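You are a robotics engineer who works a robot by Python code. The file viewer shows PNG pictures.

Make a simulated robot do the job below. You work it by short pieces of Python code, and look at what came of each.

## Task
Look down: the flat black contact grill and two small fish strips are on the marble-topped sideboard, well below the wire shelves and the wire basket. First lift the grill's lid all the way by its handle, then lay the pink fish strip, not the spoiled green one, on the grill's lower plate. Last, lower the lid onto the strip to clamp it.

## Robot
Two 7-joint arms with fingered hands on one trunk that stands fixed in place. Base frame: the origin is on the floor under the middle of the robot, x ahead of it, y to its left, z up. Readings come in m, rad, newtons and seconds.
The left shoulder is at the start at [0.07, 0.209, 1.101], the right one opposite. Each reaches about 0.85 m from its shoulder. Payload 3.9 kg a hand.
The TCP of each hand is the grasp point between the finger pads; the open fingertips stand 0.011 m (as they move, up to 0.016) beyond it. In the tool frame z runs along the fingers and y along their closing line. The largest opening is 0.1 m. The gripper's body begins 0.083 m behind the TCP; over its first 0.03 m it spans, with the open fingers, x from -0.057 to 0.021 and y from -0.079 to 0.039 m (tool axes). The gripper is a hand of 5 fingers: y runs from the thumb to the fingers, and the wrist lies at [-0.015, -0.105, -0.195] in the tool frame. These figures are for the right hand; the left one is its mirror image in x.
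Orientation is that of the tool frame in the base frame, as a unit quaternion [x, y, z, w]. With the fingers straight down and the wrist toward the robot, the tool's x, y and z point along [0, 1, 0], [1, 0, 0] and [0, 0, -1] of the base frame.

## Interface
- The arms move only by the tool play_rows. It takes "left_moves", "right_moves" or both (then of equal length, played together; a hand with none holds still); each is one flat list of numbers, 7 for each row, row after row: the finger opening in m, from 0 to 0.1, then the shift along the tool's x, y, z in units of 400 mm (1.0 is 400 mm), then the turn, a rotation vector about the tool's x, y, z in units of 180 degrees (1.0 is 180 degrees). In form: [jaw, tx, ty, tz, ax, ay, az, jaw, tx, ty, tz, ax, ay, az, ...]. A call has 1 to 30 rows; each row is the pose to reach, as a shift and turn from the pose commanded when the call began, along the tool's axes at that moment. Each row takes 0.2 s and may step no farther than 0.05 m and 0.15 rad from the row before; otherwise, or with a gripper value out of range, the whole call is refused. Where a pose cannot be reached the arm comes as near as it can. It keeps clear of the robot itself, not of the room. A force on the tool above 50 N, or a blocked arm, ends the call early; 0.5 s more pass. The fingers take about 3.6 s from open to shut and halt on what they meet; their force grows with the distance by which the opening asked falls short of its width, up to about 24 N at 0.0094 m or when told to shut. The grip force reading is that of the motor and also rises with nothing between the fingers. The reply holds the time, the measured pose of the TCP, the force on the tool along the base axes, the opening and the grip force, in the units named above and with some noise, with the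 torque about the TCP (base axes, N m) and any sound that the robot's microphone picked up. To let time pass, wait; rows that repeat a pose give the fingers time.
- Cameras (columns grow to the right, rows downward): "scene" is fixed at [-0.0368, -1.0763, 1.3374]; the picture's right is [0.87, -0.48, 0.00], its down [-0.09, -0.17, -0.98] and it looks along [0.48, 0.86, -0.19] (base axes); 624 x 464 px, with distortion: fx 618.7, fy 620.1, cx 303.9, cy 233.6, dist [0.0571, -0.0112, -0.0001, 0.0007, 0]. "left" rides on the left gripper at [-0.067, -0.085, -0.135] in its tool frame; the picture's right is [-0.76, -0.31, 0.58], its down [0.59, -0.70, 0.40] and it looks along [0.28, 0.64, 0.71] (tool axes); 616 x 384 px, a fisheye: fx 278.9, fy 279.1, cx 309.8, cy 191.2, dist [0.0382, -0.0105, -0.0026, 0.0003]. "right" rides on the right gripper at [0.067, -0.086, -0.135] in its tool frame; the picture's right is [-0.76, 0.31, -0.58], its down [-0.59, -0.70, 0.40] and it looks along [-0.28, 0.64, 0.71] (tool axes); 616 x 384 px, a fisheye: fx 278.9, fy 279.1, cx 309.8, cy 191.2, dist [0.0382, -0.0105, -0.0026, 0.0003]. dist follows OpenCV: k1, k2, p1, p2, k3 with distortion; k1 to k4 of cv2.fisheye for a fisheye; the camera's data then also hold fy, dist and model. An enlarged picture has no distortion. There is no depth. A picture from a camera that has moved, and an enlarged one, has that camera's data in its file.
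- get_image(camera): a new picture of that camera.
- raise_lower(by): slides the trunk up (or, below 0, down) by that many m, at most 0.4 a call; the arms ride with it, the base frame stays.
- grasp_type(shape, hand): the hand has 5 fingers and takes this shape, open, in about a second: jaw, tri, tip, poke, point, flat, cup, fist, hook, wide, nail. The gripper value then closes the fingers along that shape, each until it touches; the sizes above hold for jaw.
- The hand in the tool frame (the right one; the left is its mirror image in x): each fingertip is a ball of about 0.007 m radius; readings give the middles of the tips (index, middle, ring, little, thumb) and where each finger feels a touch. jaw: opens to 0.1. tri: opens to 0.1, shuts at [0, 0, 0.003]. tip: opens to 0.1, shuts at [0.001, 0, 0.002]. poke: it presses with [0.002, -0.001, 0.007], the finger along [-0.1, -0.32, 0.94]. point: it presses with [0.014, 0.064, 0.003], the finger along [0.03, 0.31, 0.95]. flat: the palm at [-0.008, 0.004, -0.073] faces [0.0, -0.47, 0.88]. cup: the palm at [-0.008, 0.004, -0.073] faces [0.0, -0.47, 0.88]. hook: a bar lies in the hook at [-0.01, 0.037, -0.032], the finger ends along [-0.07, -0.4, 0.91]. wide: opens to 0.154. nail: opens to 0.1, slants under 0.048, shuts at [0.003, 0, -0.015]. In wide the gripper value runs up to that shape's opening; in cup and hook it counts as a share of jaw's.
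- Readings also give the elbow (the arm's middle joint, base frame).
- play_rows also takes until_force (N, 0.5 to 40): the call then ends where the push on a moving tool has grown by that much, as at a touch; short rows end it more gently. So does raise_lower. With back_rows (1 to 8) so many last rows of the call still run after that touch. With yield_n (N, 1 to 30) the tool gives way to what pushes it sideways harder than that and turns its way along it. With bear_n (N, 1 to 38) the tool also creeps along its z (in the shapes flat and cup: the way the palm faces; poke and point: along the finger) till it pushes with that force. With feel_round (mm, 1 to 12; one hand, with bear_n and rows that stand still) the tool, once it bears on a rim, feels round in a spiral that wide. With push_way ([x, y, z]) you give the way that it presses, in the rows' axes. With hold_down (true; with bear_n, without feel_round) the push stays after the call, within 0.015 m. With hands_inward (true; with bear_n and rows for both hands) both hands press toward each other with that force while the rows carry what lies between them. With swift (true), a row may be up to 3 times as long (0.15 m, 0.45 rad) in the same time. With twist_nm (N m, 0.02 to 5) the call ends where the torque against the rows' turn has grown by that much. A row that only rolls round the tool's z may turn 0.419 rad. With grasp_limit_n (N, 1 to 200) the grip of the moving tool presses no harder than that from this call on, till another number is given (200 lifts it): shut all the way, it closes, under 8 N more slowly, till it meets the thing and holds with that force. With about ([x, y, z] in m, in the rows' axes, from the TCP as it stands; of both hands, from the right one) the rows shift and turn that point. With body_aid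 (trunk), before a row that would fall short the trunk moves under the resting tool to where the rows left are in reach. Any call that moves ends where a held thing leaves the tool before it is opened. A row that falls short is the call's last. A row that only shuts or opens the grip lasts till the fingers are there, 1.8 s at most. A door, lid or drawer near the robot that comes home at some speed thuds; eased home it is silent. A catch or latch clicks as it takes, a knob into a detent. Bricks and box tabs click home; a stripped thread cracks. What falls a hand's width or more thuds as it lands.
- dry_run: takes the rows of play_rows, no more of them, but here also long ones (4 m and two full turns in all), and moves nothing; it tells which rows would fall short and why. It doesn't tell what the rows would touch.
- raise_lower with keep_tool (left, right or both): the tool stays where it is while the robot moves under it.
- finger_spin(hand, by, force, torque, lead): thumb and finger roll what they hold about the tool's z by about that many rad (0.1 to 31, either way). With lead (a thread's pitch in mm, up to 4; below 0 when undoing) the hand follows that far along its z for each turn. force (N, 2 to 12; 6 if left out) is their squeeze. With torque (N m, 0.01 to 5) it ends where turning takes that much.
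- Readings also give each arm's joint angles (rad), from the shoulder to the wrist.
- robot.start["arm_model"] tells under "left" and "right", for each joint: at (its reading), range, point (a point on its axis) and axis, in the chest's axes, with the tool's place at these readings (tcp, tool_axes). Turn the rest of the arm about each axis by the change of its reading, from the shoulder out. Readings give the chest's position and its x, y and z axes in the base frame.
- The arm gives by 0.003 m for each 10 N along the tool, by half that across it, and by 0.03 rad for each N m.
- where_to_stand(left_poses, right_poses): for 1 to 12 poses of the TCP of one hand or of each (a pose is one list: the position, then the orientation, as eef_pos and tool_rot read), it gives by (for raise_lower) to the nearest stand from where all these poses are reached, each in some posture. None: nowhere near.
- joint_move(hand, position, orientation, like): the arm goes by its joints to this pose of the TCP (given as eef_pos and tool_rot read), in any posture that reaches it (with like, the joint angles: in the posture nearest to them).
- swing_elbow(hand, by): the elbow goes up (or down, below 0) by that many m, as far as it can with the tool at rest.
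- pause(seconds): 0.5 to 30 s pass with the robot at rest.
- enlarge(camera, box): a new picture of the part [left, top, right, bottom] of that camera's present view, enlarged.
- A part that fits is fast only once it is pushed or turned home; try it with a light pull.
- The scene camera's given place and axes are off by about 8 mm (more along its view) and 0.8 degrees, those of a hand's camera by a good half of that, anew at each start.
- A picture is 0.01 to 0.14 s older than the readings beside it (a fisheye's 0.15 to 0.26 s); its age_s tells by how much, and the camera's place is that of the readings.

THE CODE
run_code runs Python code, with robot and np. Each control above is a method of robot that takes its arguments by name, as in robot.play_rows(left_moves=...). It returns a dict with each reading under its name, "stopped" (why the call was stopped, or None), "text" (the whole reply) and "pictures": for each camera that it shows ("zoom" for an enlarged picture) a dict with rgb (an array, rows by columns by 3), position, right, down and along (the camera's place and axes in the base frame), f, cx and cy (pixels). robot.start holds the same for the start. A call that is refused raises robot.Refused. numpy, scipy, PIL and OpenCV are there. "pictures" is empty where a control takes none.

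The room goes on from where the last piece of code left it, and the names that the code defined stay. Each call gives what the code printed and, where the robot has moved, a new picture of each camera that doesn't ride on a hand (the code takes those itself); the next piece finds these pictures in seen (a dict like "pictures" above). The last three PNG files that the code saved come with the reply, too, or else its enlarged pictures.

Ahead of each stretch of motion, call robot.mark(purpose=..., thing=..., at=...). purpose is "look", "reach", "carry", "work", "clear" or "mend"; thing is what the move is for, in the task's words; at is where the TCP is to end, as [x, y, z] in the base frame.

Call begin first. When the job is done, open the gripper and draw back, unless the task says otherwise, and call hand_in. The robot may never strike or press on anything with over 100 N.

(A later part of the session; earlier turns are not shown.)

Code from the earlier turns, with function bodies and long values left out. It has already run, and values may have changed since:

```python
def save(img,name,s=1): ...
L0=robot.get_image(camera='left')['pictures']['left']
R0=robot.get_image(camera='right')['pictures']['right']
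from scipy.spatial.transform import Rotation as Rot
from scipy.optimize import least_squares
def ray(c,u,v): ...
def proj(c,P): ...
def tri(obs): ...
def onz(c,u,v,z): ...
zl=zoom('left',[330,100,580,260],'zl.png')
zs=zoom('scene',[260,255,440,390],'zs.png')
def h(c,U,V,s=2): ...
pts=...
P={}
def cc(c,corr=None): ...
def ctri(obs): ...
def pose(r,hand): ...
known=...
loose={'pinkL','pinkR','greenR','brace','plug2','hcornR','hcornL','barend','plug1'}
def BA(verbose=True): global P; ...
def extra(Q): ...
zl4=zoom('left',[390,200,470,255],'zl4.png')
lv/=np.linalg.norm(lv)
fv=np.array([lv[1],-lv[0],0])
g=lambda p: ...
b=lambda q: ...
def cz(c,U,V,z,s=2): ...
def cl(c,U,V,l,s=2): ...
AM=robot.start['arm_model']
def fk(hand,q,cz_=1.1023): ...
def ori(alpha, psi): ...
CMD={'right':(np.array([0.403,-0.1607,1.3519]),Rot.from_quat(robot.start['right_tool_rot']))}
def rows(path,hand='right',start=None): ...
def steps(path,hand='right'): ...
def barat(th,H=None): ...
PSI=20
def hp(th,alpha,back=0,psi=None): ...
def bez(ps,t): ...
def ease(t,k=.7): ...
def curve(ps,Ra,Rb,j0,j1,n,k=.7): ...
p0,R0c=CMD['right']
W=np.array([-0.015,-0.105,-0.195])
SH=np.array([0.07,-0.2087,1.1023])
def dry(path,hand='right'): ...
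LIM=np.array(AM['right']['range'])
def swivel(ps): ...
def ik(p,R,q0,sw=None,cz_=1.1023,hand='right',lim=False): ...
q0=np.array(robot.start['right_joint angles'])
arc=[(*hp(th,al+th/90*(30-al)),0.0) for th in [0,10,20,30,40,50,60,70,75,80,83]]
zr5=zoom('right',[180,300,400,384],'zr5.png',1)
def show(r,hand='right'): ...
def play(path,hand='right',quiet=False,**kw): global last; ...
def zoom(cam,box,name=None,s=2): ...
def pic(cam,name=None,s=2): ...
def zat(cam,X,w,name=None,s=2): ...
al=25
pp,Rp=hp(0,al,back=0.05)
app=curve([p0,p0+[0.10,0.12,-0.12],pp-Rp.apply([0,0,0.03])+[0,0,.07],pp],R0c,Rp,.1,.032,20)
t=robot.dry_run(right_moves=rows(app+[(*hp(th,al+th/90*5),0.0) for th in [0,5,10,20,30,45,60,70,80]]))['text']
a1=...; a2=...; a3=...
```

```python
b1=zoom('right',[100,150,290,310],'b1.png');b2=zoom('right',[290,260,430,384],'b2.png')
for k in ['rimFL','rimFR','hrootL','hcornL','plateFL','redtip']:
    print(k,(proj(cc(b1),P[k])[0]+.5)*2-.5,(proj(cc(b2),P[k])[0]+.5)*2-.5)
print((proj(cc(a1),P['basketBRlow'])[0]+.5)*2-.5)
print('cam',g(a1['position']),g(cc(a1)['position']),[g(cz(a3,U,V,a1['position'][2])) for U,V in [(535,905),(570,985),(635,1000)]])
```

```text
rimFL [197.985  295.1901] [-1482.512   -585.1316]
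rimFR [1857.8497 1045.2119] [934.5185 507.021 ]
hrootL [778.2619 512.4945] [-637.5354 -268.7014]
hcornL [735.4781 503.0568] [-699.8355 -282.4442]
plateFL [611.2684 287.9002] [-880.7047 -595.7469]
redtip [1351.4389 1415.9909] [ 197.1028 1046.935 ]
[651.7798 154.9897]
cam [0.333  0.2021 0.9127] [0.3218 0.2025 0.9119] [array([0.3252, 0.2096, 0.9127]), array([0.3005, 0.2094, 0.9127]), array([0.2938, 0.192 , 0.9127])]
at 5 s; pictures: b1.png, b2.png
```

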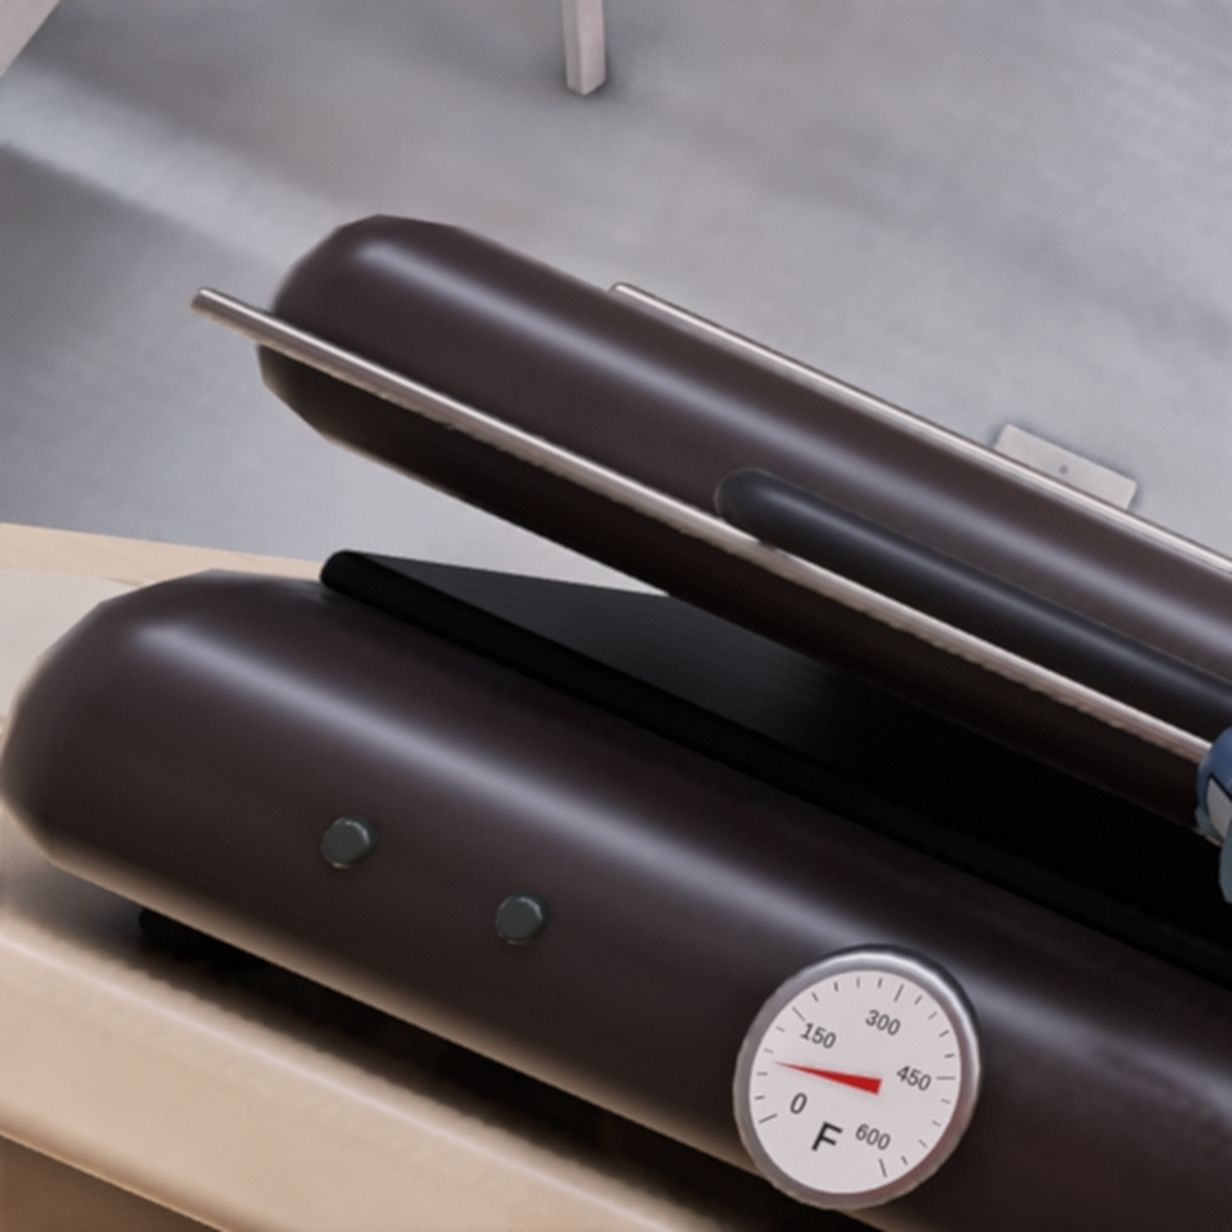

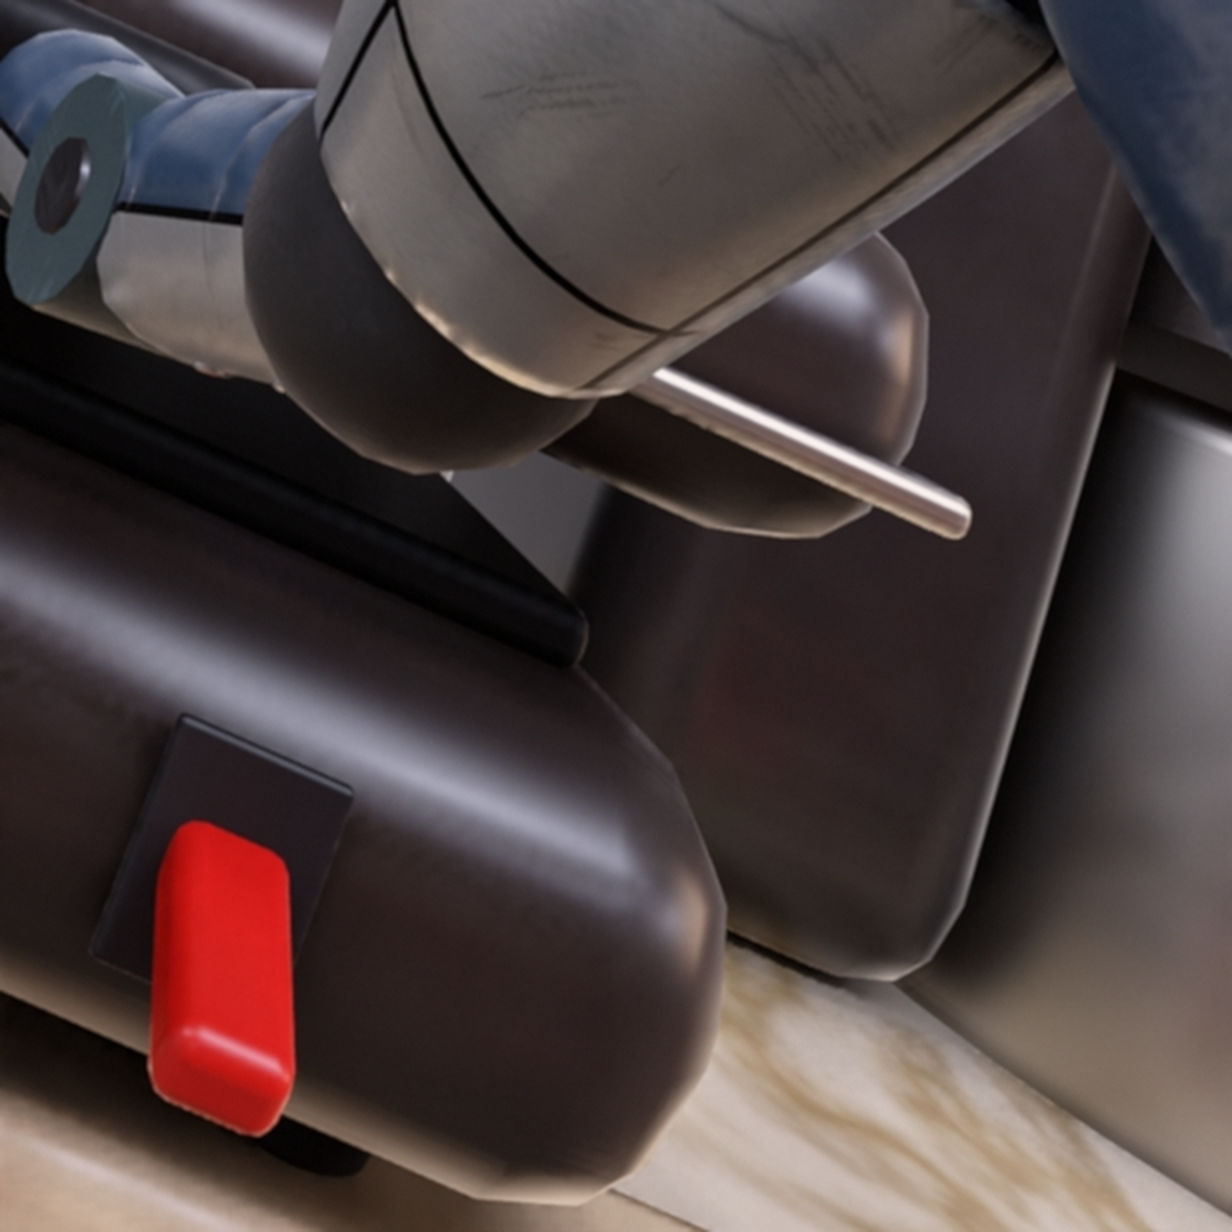

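```python
pts['rimFL'].append(h(b1,195,298));pts['rimFR'].append(h(b2,966,521));pts['plateFL'].append(h(b1,615,286));pts['redtip'].append(h(b2,220,1088));pts['basketBRlow'].append(h(a1,654,152))
pts['lowFL']=[h(b1,333,549)]
pts['lowFR']=[h(b2,586,610),h(zs,466,572)]
del pts['lowFL']
pts['lamp1']=[h(b1,346,843),h(a2,845,569),h(zl4,100,800)]
pts['swTL']=[h(b2,181,715),h(zl4,944,478),h(a2,986,712)]
pts['swTR']=[h(b2,353,793),h(zl4,1067,437),h(a2,1007,733)]
loose|={'lowFR','redtip'}
pm,Rm=pose(last,'right')
known+=[(h(a1,617,423),pm+Rm.apply([.009,.0231,.0037]),1.5),(h(a1,654,449),pm+Rm.apply([-.0089,.0235,.0042]),1.5)]
BA(False)
for k in ['rimFL','rimFR','hrootL','hrootR','plateFL','plateBL','lowFR','basketBRlow','pinkL','pinkR']: print(k,g(P[k]))
zb=(P['hrootL'][2]+P['hrootR'][2])/2
print('bar edges',[g(cz(zl4,U,V,zb)) for U,V in [(300,712),(320,764),(680,578),(700,632)]])
def cf(c,U,V,f,s=2):
    o=h(c,U,V,s);o,d=ray(cc(c),o[1],o[2]);return o+d*(f-o@fv)/(d@fv)
print([g(cf(b1,U,V,.5413)) for U,V in [(1000,570),(975,638),(1200,668),(1170,732)]])
```

```text
left [-0.0008  0.0007  0.0085] [-0.0785  0.025   0.1463]
right [-0.0003 -0.0018 -0.01  ] [-0.1982 -0.2315  0.2975]
scene [ 0.0002 -0.0027 -0.0019] [-0.6443  0.7871  0.2386]
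19.611433145552425
rimFL [0.5705 0.381  0.9016]
rimFR [0.5694 0.0584 0.9018]
hrootL [0.5695 0.274  0.9092]
hrootR [0.5692 0.1642 0.9091]
plateFL [0.6095 0.3387 0.9364]
plateBL [0.8069 0.3379 0.9372]
lowFR [0.6016 0.0857 0.8703]
basketBRlow [0.717  0.249  1.2114]
pinkL [ 0.6387 -0.0289  0.8089]
pinkR [ 0.5996 -0.1194  0.8069]
bar edges [array([0.5446, 0.2524, 0.9091]), array([0.5343, 0.2523, 0.9091]), array([0.5442, 0.184 , 0.9091]), array([0.534 , 0.1847, 0.9091])]
[array([0.5413, 0.2321, 0.9151]), array([0.5413, 0.2309, 0.9042]), array([0.5413, 0.1972, 0.914 ]), array([0.5413, 0.1974, 0.9034])]
at 5 s; pictures: none, as the robot has not moved
```

```python
BAR=np.array([0.5393,0.203,0.9091]);HINGE=np.array([0.856,0.203,0.890])
pg,Rg=hp(0,25)
pc,Rc=CMD['right']
path=curve([pc,pg],Rc,Rg,.030,.022,5,k=.4)
r=play(path,until_force=6)
if not r['stopped']:
    r=play([(pg,Rg,0.0)]*3)
c1=zat('right',pg,70,'c1.png');c2=zat('left',pg,25,'c2.png')
```

```text
err [-0.0013 -0.0009 -0.0004] 0.0044 tcp g [0.544  0.2045 0.9059] F g [-0.1325  0.5852 -0.7   ]
stopped None
clock: 7.8
right_eef_pos: [0.5757, 0.0793, 0.9059]
right_tool_rot: [0.592, 0.592, 0.443, 0.322]
right_ft_force: [0.0, 0.6, -0.7]
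right_ft_torque: [0.03, -0.03, -0.02]
right_gripper_width: 0.0219
right_gripper_force: 0.0
right_shape: tri
right_fingertips: [[0.0092, 0.0182, 0.0038], [-0.0089, 0.0181, 0.0044], [-0.0227, -0.0171, -0.0411], [-0.0333, -0.0156, -0.0487], [-0.0003, -0.0189, 0.003]]
right_joint angles: [1.534, 0.175, 0.979, 1.787, -2.749, -2.149, 3.018]
right_elbow: [0.3548, -0.235, 1.0735]
right joints allow a turn about the tool's z of: [0.175, -0.873]
trunk travel left (down, up): [-0.742, 0.098]
chest position: [0.0, -0.0014, 1.1024]
err [ 0.0008 -0.0004 -0.0017] 0.0088 tcp g [0.5461 0.205  0.9046] F g [ 4.4643  1.1136 -0.3   ]
stopped None
clock: 10.1
right_eef_pos: [0.5779, 0.0793, 0.9046]
right_tool_rot: [0.593, 0.592, 0.441, 0.322]
right_ft_force: [4.6, 0.1, -0.3]
right_mean force: [1.52, -0.29, 0.04]
right_ft_torque: [0.02, 0.04, 0.05]
right_gripper_width: 0.0038
right_gripper_force: 24.3
right_shape: tri
right_fingertips: [[0.0081, 0.01, 0.0027], [-0.0091, 0.0051, 0.0021], [-0.023, -0.0202, -0.0507], [-0.031, -0.0177, -0.0603], [-0.0001, -0.0042, 0.0008]]
right_touch: [[0.0084, 0.0066, -0.0028], [-0.0071, 0.0059, -0.0047], -, -, [0.0014, -0.001, -0.0035]]
right_joint angles: [1.536, 0.175, 0.977, 1.78, -2.749, -2.142, 3.016]
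right_elbow: [0.3592, -0.2334, 1.0746]
right joints allow a turn about the tool's z of: [0.175, -0.873]
trunk travel left (down, up): [-0.742, 0.098]
chest position: [0.0006, -0.0001, 1.0996]
at 10 s; pictures: scene, c1.png, c2.png
```

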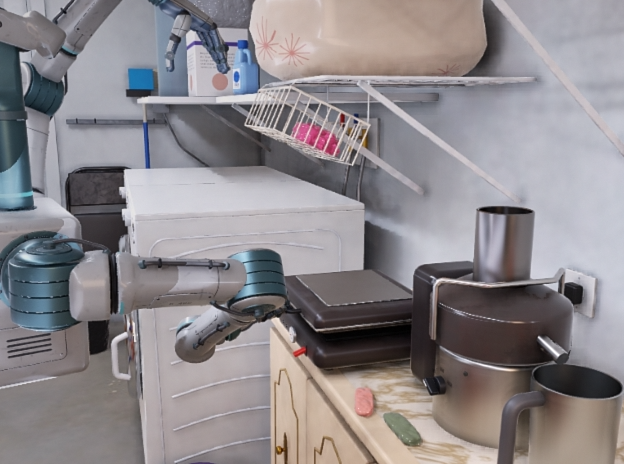

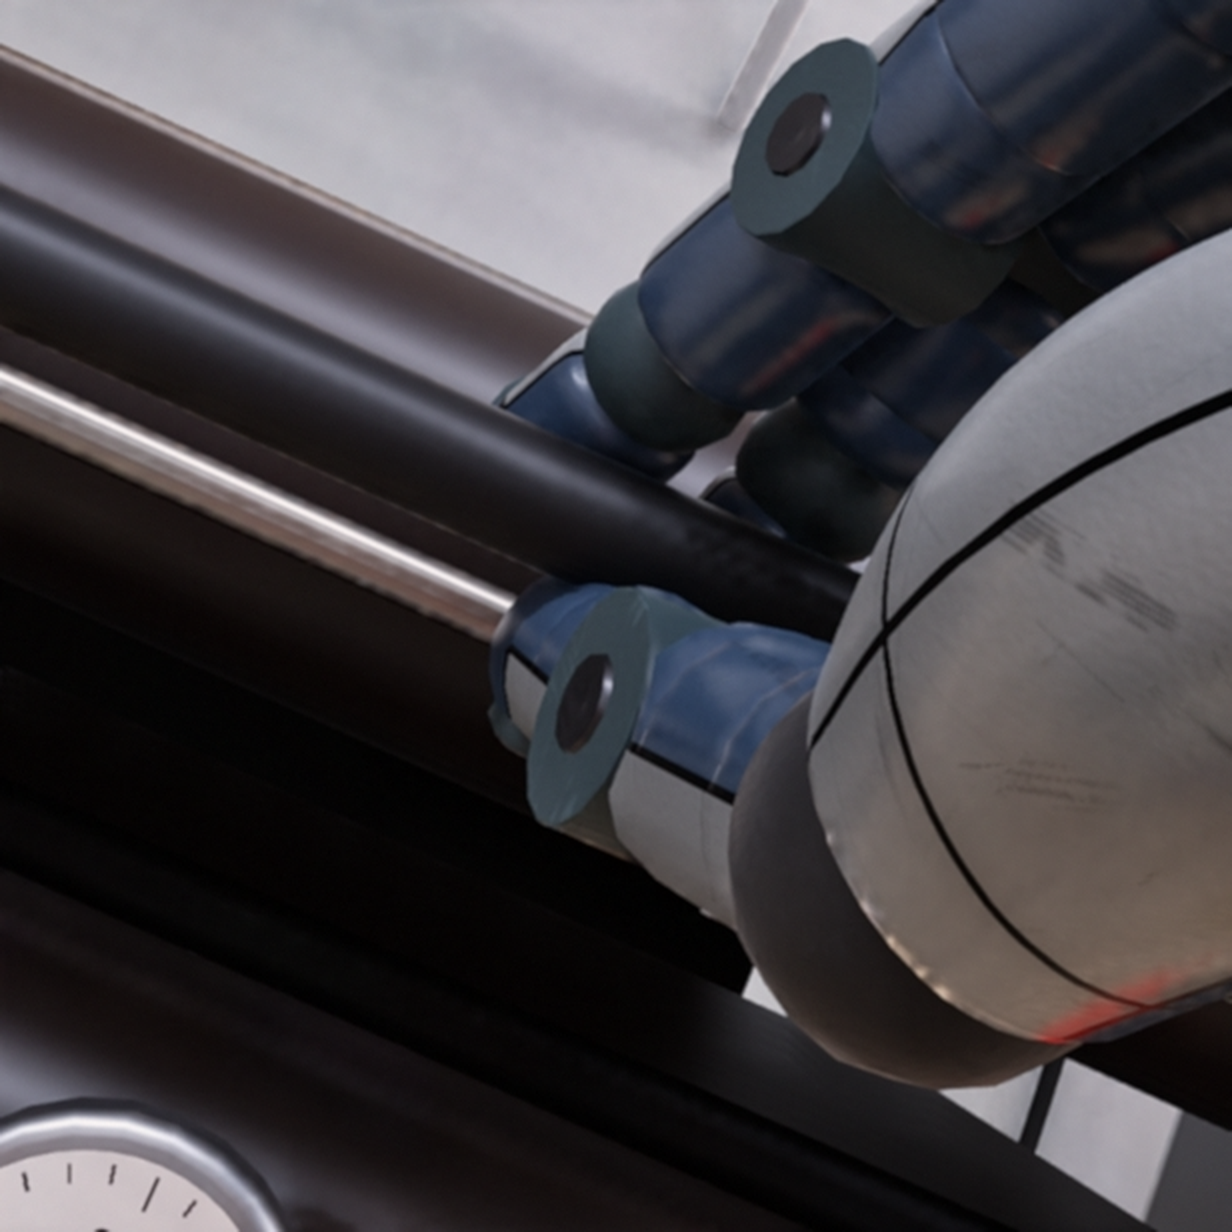

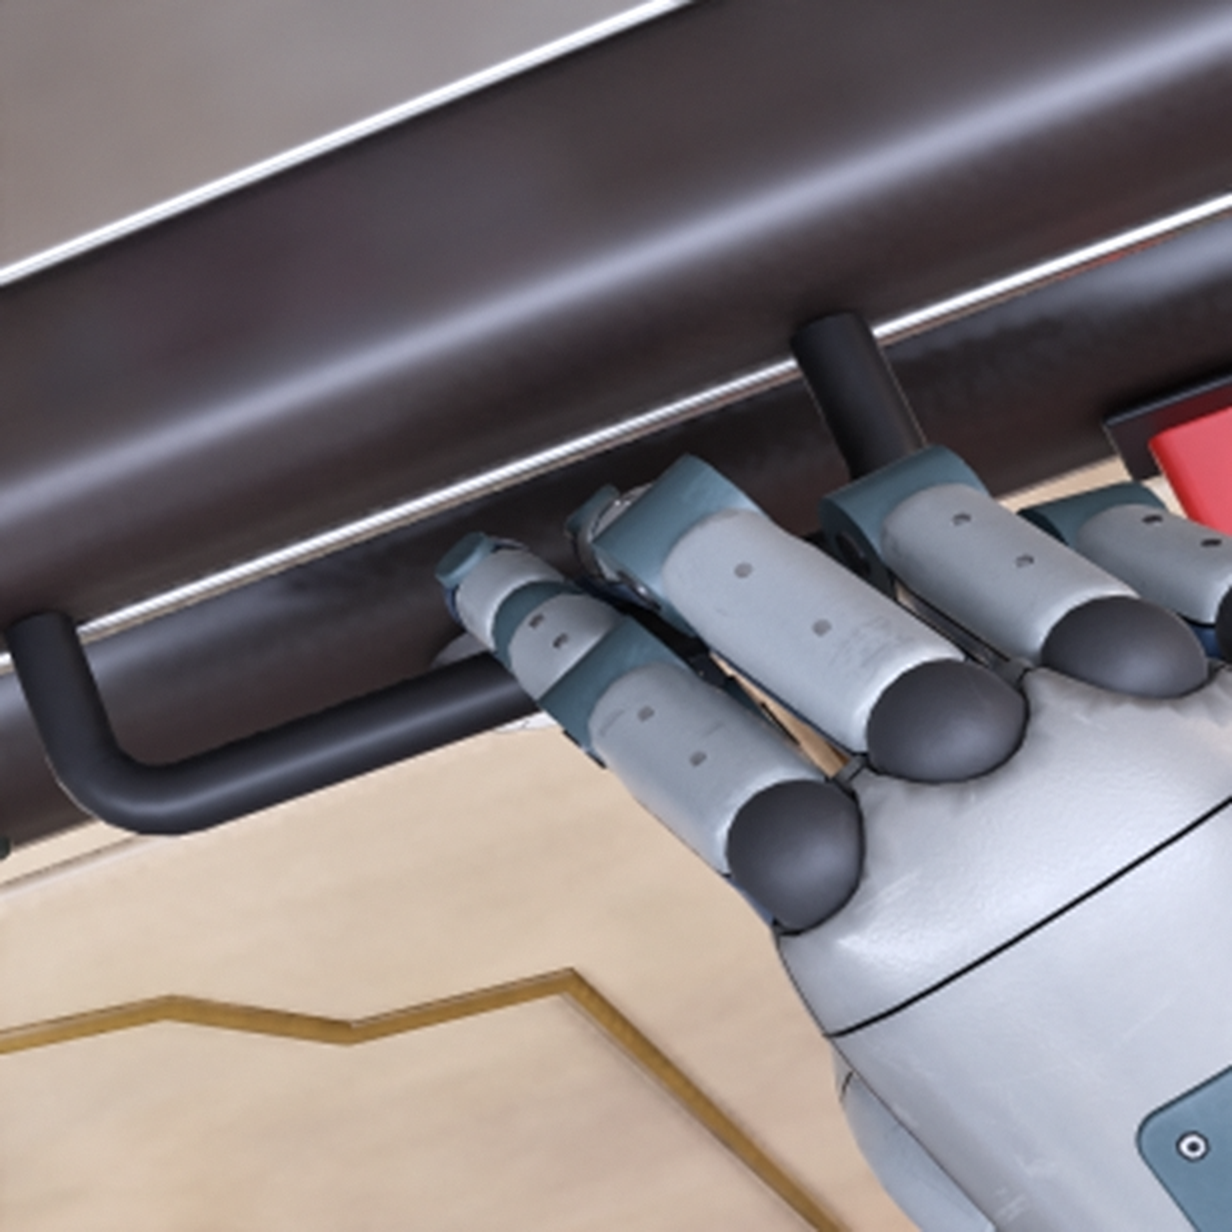

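```python
HINGE=np.array([0.856,0.203,0.887]);DEPTH=0.008
alf=lambda th:25+min(th,30)/30*7
def arcpath(t0,t1,n,j=0.0,k=.6): return [(*hp(t0+(t1-t0)*ease(i/n,k),alf(t0+(t1-t0)*ease(i/n,k))),j) for i in range(1,n+1)]
path=arcpath(0,25,8);print(steps(path));dry(path)
robot.mark(purpose='work',thing="grill's lid",at=[float(v) for v in hp(80,alf(80))[0]])
r=play(path)
d1=pic('right','d1.png');d2=zoom('scene',[260,200,440,380],'d2.png');d3=zoom('left',[330,90,490,250],'d3.png')
```

```text
[0.0221 0.0163]
every row is in reach
err [-0.0026  0.0007  0.0004] 0.0048 tcp g [0.5822 0.2064 1.0374] F g [-2.4512 -0.0425 -4.8   ]
stopped None
clock: 12.1
right_eef_pos: [0.6134, 0.0727, 1.0374]
right_tool_rot: [0.614, 0.602, 0.423, 0.285]
right_ft_force: [-2.4, 0.5, -4.8]
right_ft_torque: [0.02, -0.05, -0.01]
right_gripper_width: 0.0038
right_gripper_force: 23.5
right_shape: tri
right_fingertips: [[0.0081, 0.008, 0.0018], [-0.0098, 0.0028, 0.0009], [-0.0227, -0.0183, -0.0554], [-0.032, -0.0172, -0.0628], [-0.0001, -0.0042, 0.0008]]
right_touch: [[0.008, 0.0057, -0.005], [-0.0097, 0.0062, -0.0118], -, -, [0.0, -0.0033, -0.0056]]
right_joint angles: [1.876, 0.298, 1.115, 1.906, -2.567, -1.827, 2.768]
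right_elbow: [0.3415, -0.2695, 1.1706]
right joints allow a turn about the tool's z of: [1.047, -0.698]
trunk travel left (down, up): [-0.742, 0.098]
chest position: [0.0008, 0.0009, 1.1014]
at 12 s; pictures: scene, d1.png, d2.png, d3.png
```

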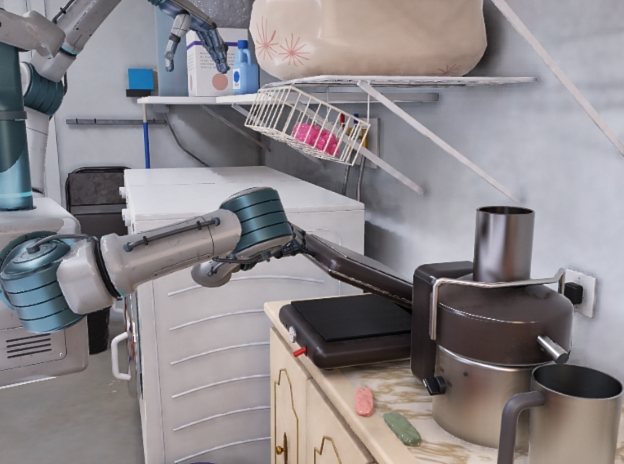

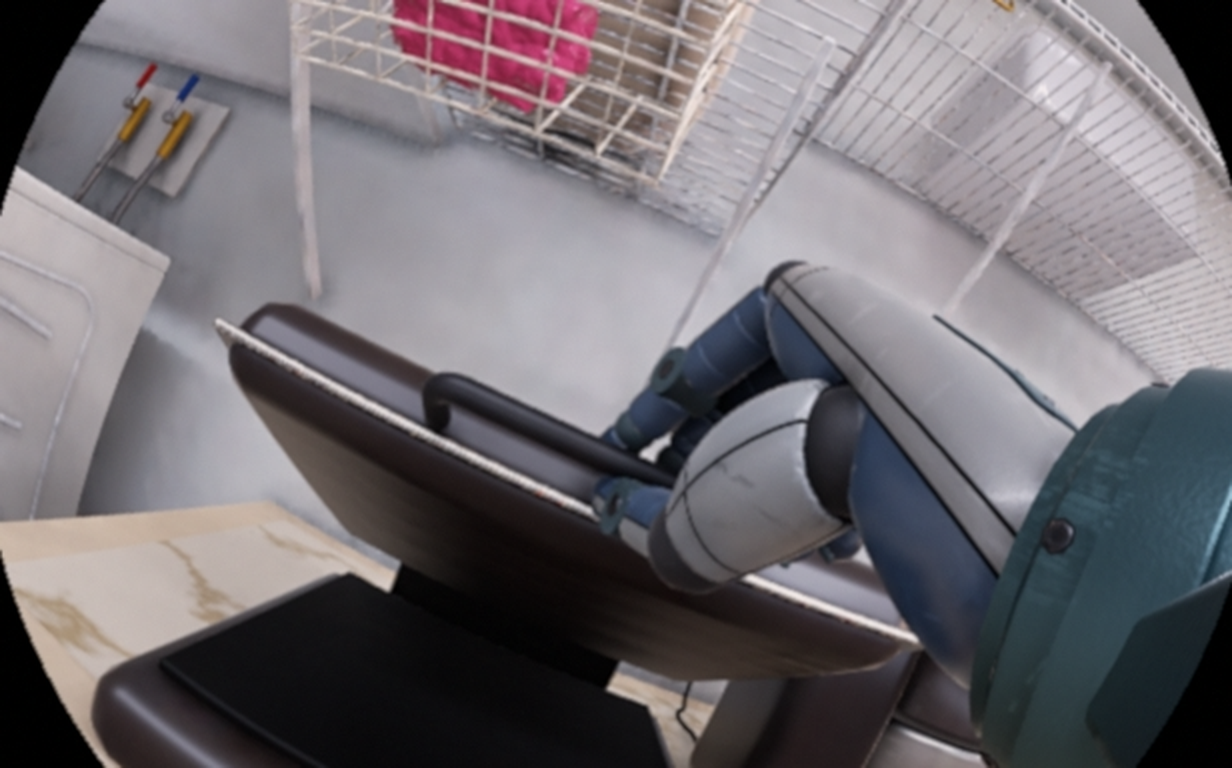

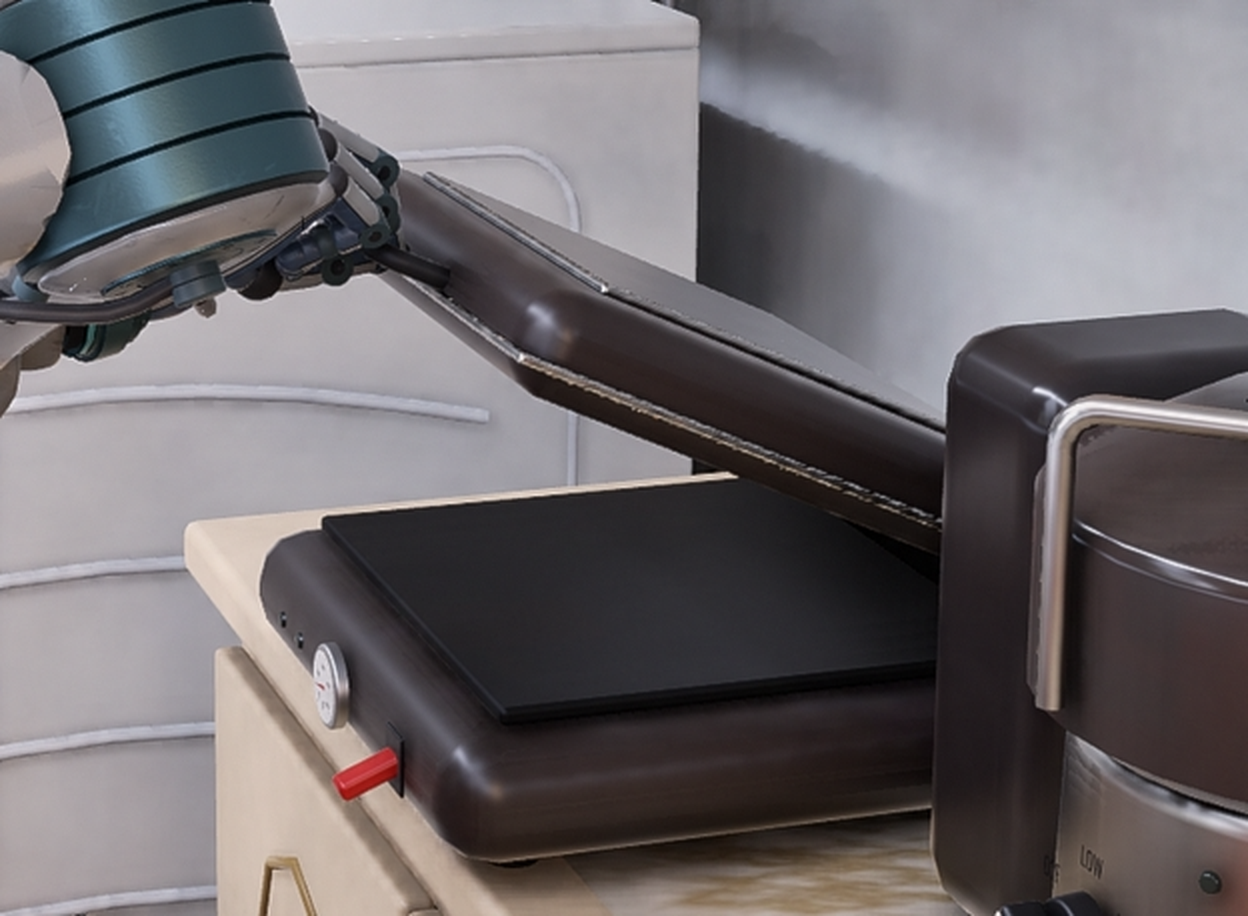

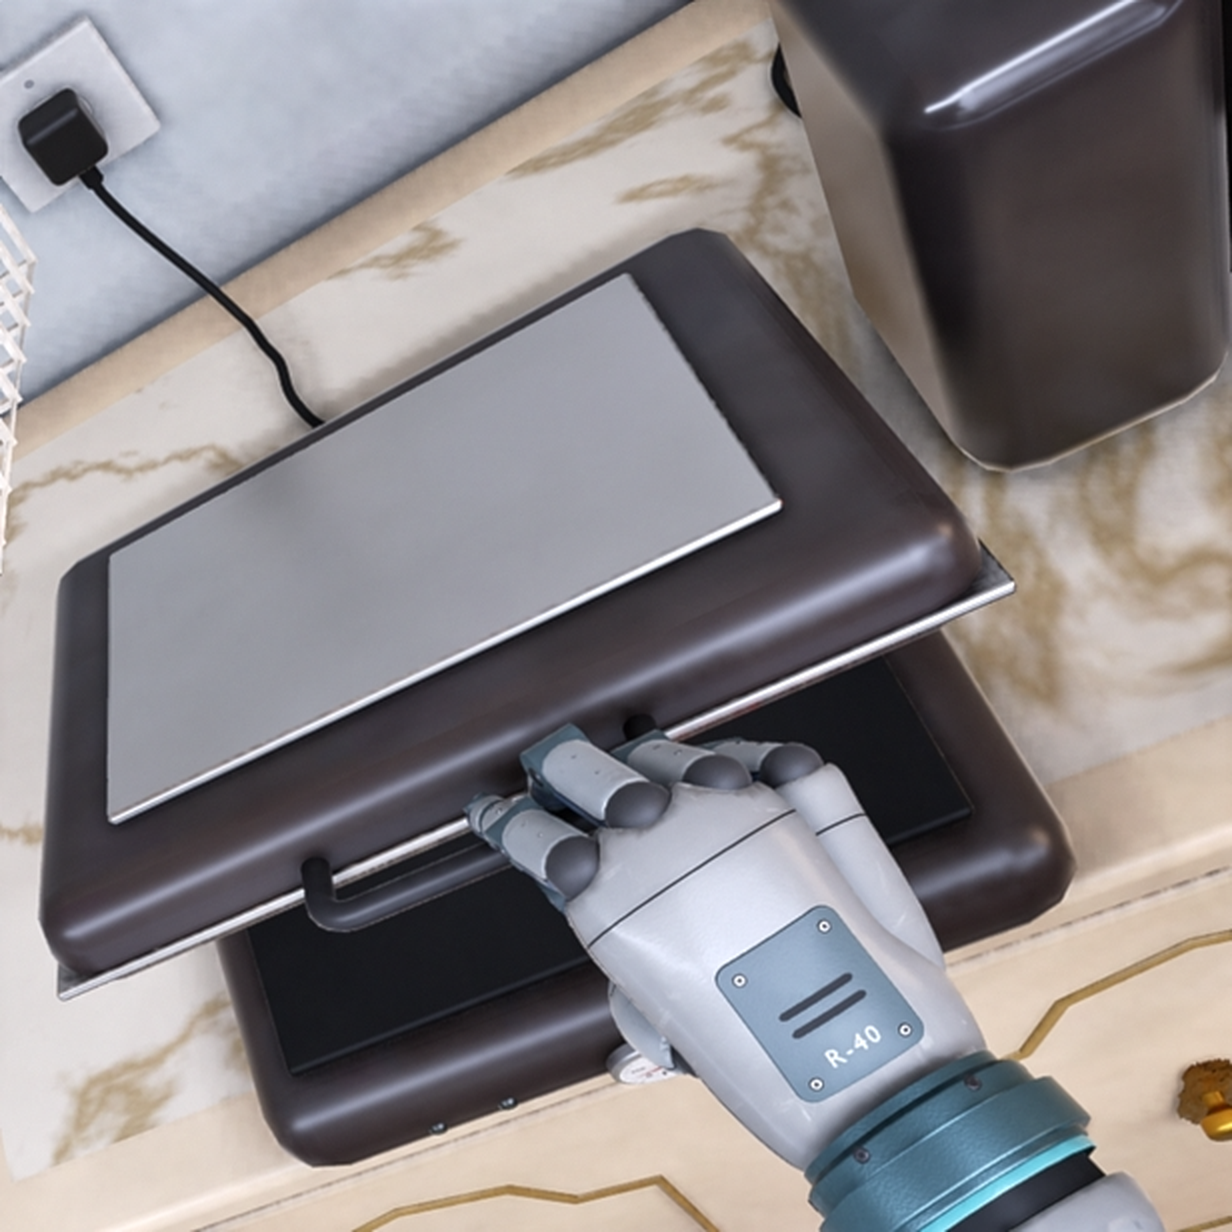

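```python
lidobs={25:{'rimFR':[h(d2,522,358),h(d3,1015,587),h(d1,920,642)],'rimFL':[h(d3,60,997),h(d1,215,322)],
 'plateFR':[h(d2,605,290),h(d3,781,505)],'plateFL':[h(d2,426,175),h(d3,110,822)],'plateBL':[h(d3,110,553),h(d2,770,307)],'plateBR':[h(d3,628,273)]}}
def fith():
    ks=list(lidobs)
    def res(x):
        r=[]
        for i,k in enumerate(ks):
            for n,ob in lidobs[k].items():
                q=g(P[n]);H=np.array([x[0],q[1],x[1]]);X=b(H+Rot.from_euler('y',x[2+i],degrees=True).apply(q-H))
                for c,u,v in ob: r+=list((proj(cc(c),X)[0]-[u,v])/c['f']*np.linalg.norm(X-c['position'])*1000)
        return np.array(r)
    s=least_squares(res,[.856,.89]+ks,x_scale=[.01,.01]+[1]*len(ks));print(s.x,res(s.x).round(1));return s.x
hx=fith()
print(g(ctri([h(d2,503,712),h(d3,972,810)])[0]),g(ctri([h(d2,322,517),h(d3,290,1074),h(d1,160,660)])[0]),g(cz(d1,348,574,.87)),g(cz(d1,645,706,.87)))
print(g(ctri(pts['basketBRlow']+[h(d1,659,183)])[0]))
```

```text
[ 0.8646  0.9016 24.0946] [-2.4  1.8  1.4 -3.6  4.4  1.7 -0.8 -1.2 -1.9  2.  -2.7 -0.1  0.  -3.6 -2.3  0.6 -0.6 -2.5  0.4 -0.4 -0.   2.8  0.8 -2.8]
[0.6007 0.0869 0.8683] [0.6012 0.3547 0.8711] [0.8432 0.3558 0.87  ] [0.8431 0.0877 0.87  ]
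[0.7162 0.2481 1.2124]
at 12 s; pictures: none, as the robot has not moved
```

```python
for c in (zl,a3,c2,d3): print(c['position'],c['along'],c['right'])
def chk(c,k,U,V): print(k,(proj(cc(c),P[k])[0]+.5)*2-.5-[U,V])
chk(d3,'lamp1',438,1128);chk(d2,'lamp1',283,619);chk(d2,'redtip',342,787);chk(d1,'basketBRlow',659,183)
def fixleft(c):
    for k in ('position','right','down','along'): c[k]=zl[k]
    return c
fixleft(d3);chk(d3,'lamp1',438,1128)
hx=fith()
```

```text
[0.3281 0.0615 1.5484] [ 0.6417  0.2825 -0.7129] [-0.3062 -0.7581 -0.5759]
[0.3279 0.0617 1.5484] [ 0.6419  0.2824 -0.7128] [-0.306  -0.7582 -0.5759]
[0.329  0.0614 1.5486] [ 0.641   0.2831 -0.7135] [-0.3078 -0.7567 -0.5768]
[0.3297 0.0622 1.5488] [ 0.6407  0.2835 -0.7135] [-0.3076 -0.7567 -0.5769]
lamp1 [ 5.5986 -0.1249]
lamp1 [0.3905 1.3777]
redtip [0.7721 3.8285]
basketBRlow [-5.6265  3.648 ]
lamp1 [0.9177 1.5072]
[ 0.865   0.9013 24.0183] [-2.4  2.  -0.9 -2.5  4.3  1.9 -2.4 -1.  -2.   2.2 -2.7  0.  -1.9 -2.6 -2.3  0.7 -2.1 -2.1 -1.   0.3  0.1  2.7 -1.  -1.4]
at 12 s; pictures: none, as the robot has not moved
```

```python
for n,ob in lidobs[25].items():
    if len(ob)>1:
        X,e=ctri(ob);print(n,g(P[n]),g(X),e)
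    for c,u,v in ob:
        o,d=ray(cc(c),u,v);X=g(o+d*(g(P[n])[1]-o@lv)/(d@lv));print('   ',c['cam'],X)
```

```text
rimFR [0.5694 0.0584 0.9018] [0.5967 0.0603 1.0221] [0.0022, 0.0039, 0.0024]
    scene [0.5978 0.0584 1.0239]
    left [0.5943 0.0584 1.0191]
    right [0.6027 0.0584 1.0219]
rimFL [0.5705 0.381  0.9016] [0.5926 0.3773 1.0245] [0.0002, 0.0002]
    left [0.5967 0.381  1.0167]
    right [0.5975 0.381  1.0241]
plateFR [0.6086 0.1008 0.9363] [0.6455 0.0999 1.0364] [0.0025, 0.0025]
    scene [0.648  0.1008 1.0374]
    left [0.6394 0.1008 1.0413]
plateFL [0.6095 0.3387 0.9364] [0.6457 0.3374 1.0371] [0.0024, 0.0024]
    scene [0.6483 0.3387 1.0379]
    left [0.6451 0.3387 1.0336]
plateBL [0.8069 0.3379 0.9372] [0.8248 0.3359 0.9606] [0.0008, 0.0008]
    left [0.8289 0.3379 0.9547]
    scene [0.8264 0.3379 0.9605]
    left [0.822  0.1    0.9599]
at 12 s; pictures: none, as the robot has not moved
```

```python
HINGE=np.array([0.864,0.203,0.899]);DEPTH=0.010
alf=lambda th:25+min(th,30)/30*7+np.clip(th-30,0,30)/30*6
print(g(hp(24.2,alf(24.2))[0]),g(CMD['right'][0]))
path=arcpath(24.2,58,9,k=.5);print(steps(path));dry(path)
r=play(path)
e1=pic('right','e1.png');e2=zoom('scene',[230,110,450,330],'e2.png');e3=fixleft(zoom('left',[300,60,480,240],'e3.png'))
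```

```text
[0.5801 0.2064 1.0365] [0.5848 0.2057 1.037 ]
[0.0264 0.0163]
every row is in reach
err [ 0.0012  0.0009 -0.0023] 0.0042 tcp g [0.7091 0.2074 1.1717] F g [  1.2533  -1.4592 -13.2   ]
stopped None
clock: 14.4
right_eef_pos: [0.7374, 0.0456, 1.1717]
right_tool_rot: [0.644, 0.61, 0.393, 0.242]
right_ft_force: [0.9, -1.7, -13.2]
right_ft_torque: [0.02, -0.02, -0.02]
right_gripper_width: 0.0
right_gripper_force: 24.5
right_shape: tri
right_fingertips: [[0.0072, 0.0054, 0.0016], [-0.0095, 0.0005, 0.0027], [-0.0227, -0.0183, -0.0554], [-0.032, -0.0172, -0.0628], [0.0004, -0.0056, 0.002]]
right_touch: [[0.0084, 0.0042, -0.0066], [-0.0091, 0.0042, -0.0123], -, -, [-0.0005, -0.0046, -0.0061]]
right_joint angles: [2.087, 0.284, 1.185, 1.45, -2.417, -1.162, 2.281]
right_elbow: [0.3221, -0.2615, 1.2334]
right joints allow a turn about the tool's z of: [1.047, -2.269]
trunk travel left (down, up): [-0.742, 0.098]
chest position: [0.0029, -0.0006, 1.1005]
at 14 s; pictures: scene, e1.png, e2.png, e3.png
```

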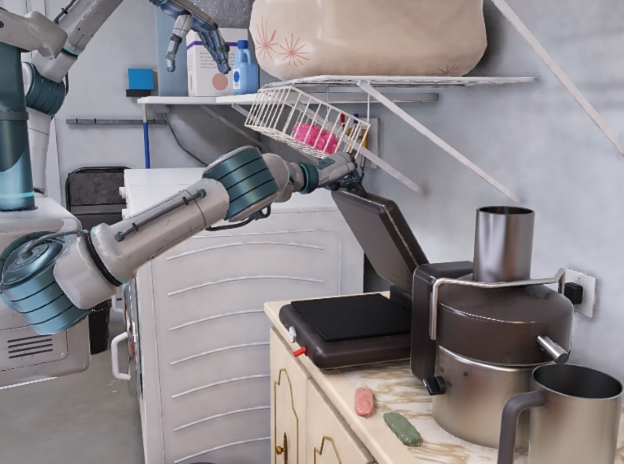

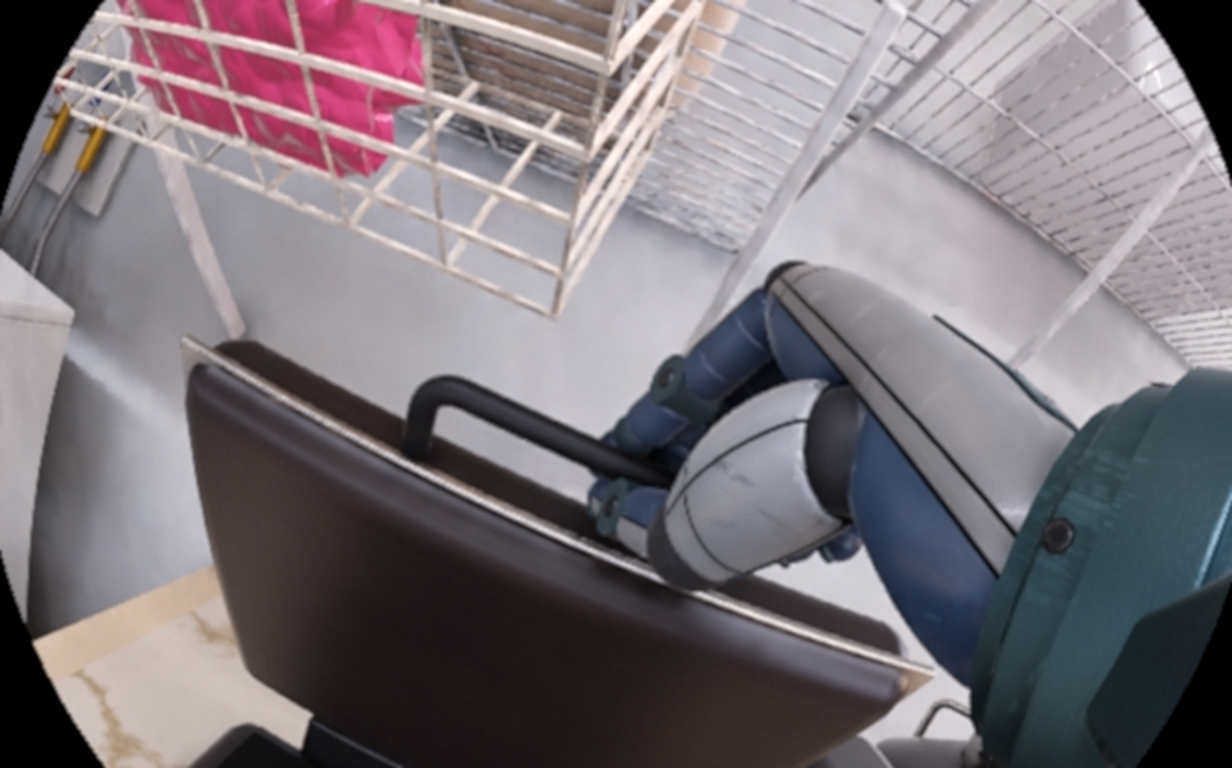

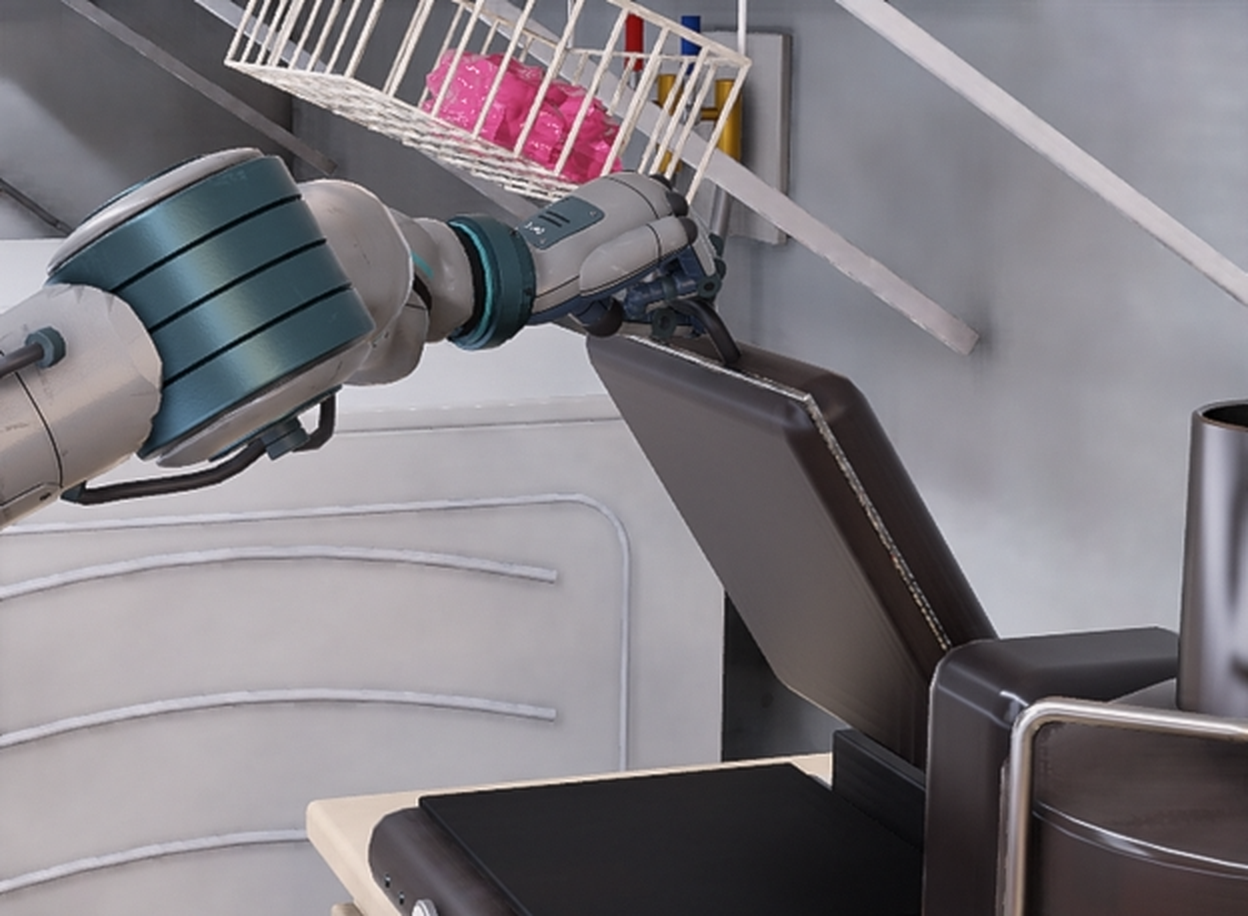

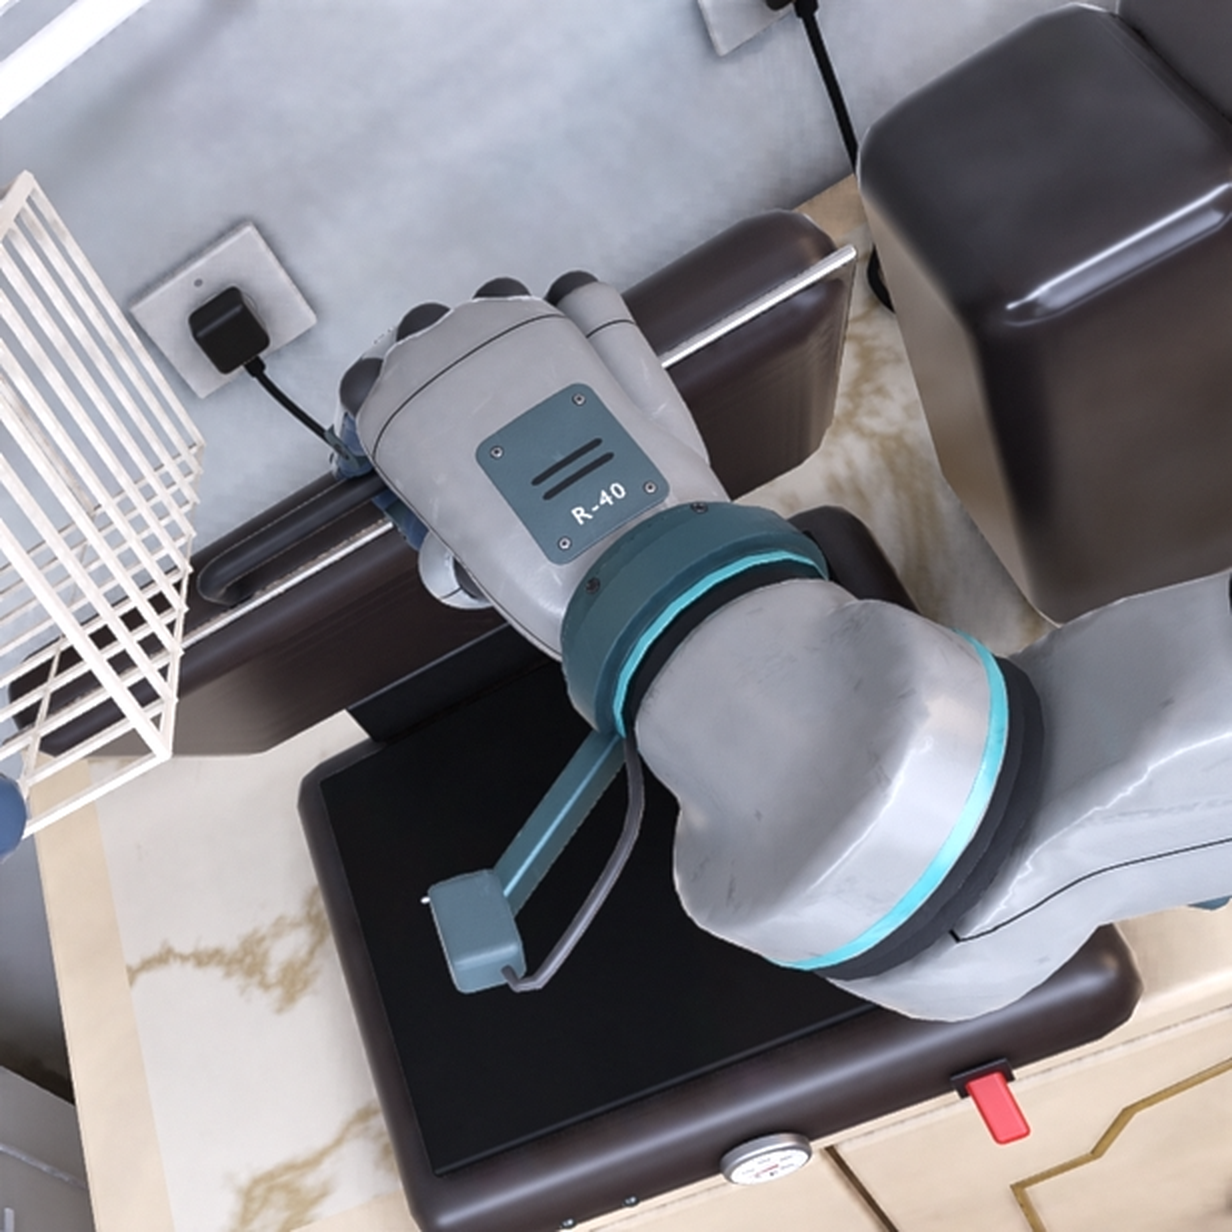

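```python
lidobs[58]={'rimFR':[h(e2,808,400),h(e3,857,248),h(e1,934,674)],'rimFL':[h(e1,182,338)],'hrootR':[h(e2,729,359)],'hrootL':[h(e1,414,452)]}
hx=fith()
chk(e3,'lamp1',568,1224);chk(e2,'lamp1',387,883);chk(e1,'basketBRlow',555,317)
print(g(cc(e1)['position']))
```

```text
[ 0.8617  0.8994 24.2141 57.7626] [-1.5  2.6 -1.3 -3.   3.6  2.3 -2.2 -1.6 -1.8  3.1 -1.8  0.7 -2.2 -3.  -1.4  1.4 -1.9 -2.6 -0.5  0.4  0.7  4.  -0.8 -1.  -2.5 -1.3 -2.8 -0.4  1.5  0.1 -0.6
  1.   0.  -0.4  0.5 -0.2]
lamp1 [-0.4362 -1.5083]
lamp1 [ 0.3703 -1.1318]
basketBRlow [-1.5238  4.247 ]
[0.5302 0.2243 1.1957]
at 14 s; pictures: none, as the robot has not moved
```

```python
HINGE=np.array([0.861,0.203,0.898]);YOFF=-0.001
def hp(th,alpha,back=0,psi=None):
    R=ori(alpha,PSI if psi is None else psi);return b(barat(th))+R.apply([0,YOFF,DEPTH-back]),R
alf=lambda th:25+min(th,30)/30*7+np.clip(th-30,0,30)/30*6-np.clip(th-62,0,22)/22*7
print(g(hp(57.8,alf(57.8))[0]),g(CMD['right'][0]))
for th in (82,83,84,85,86): print(th,end=' ');dry(arcpath(57.8,th,13,k=.1))
```

```text
[0.7058 0.2064 1.1696] [0.7079 0.2064 1.174 ]
82 every row is in reach
83 every row is in reach
84 every row is in reach
85 every row is in reach
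86 right hand would fall short: row 13 (row 13: the arm is stretched; short by 0.003 m and 0.0 rad; the last pose is in reach with the trunk moved by 0.05 m; with body_aid the robot looks for a place from which the rows are in reach)
at 14 s; pictures: scene
```

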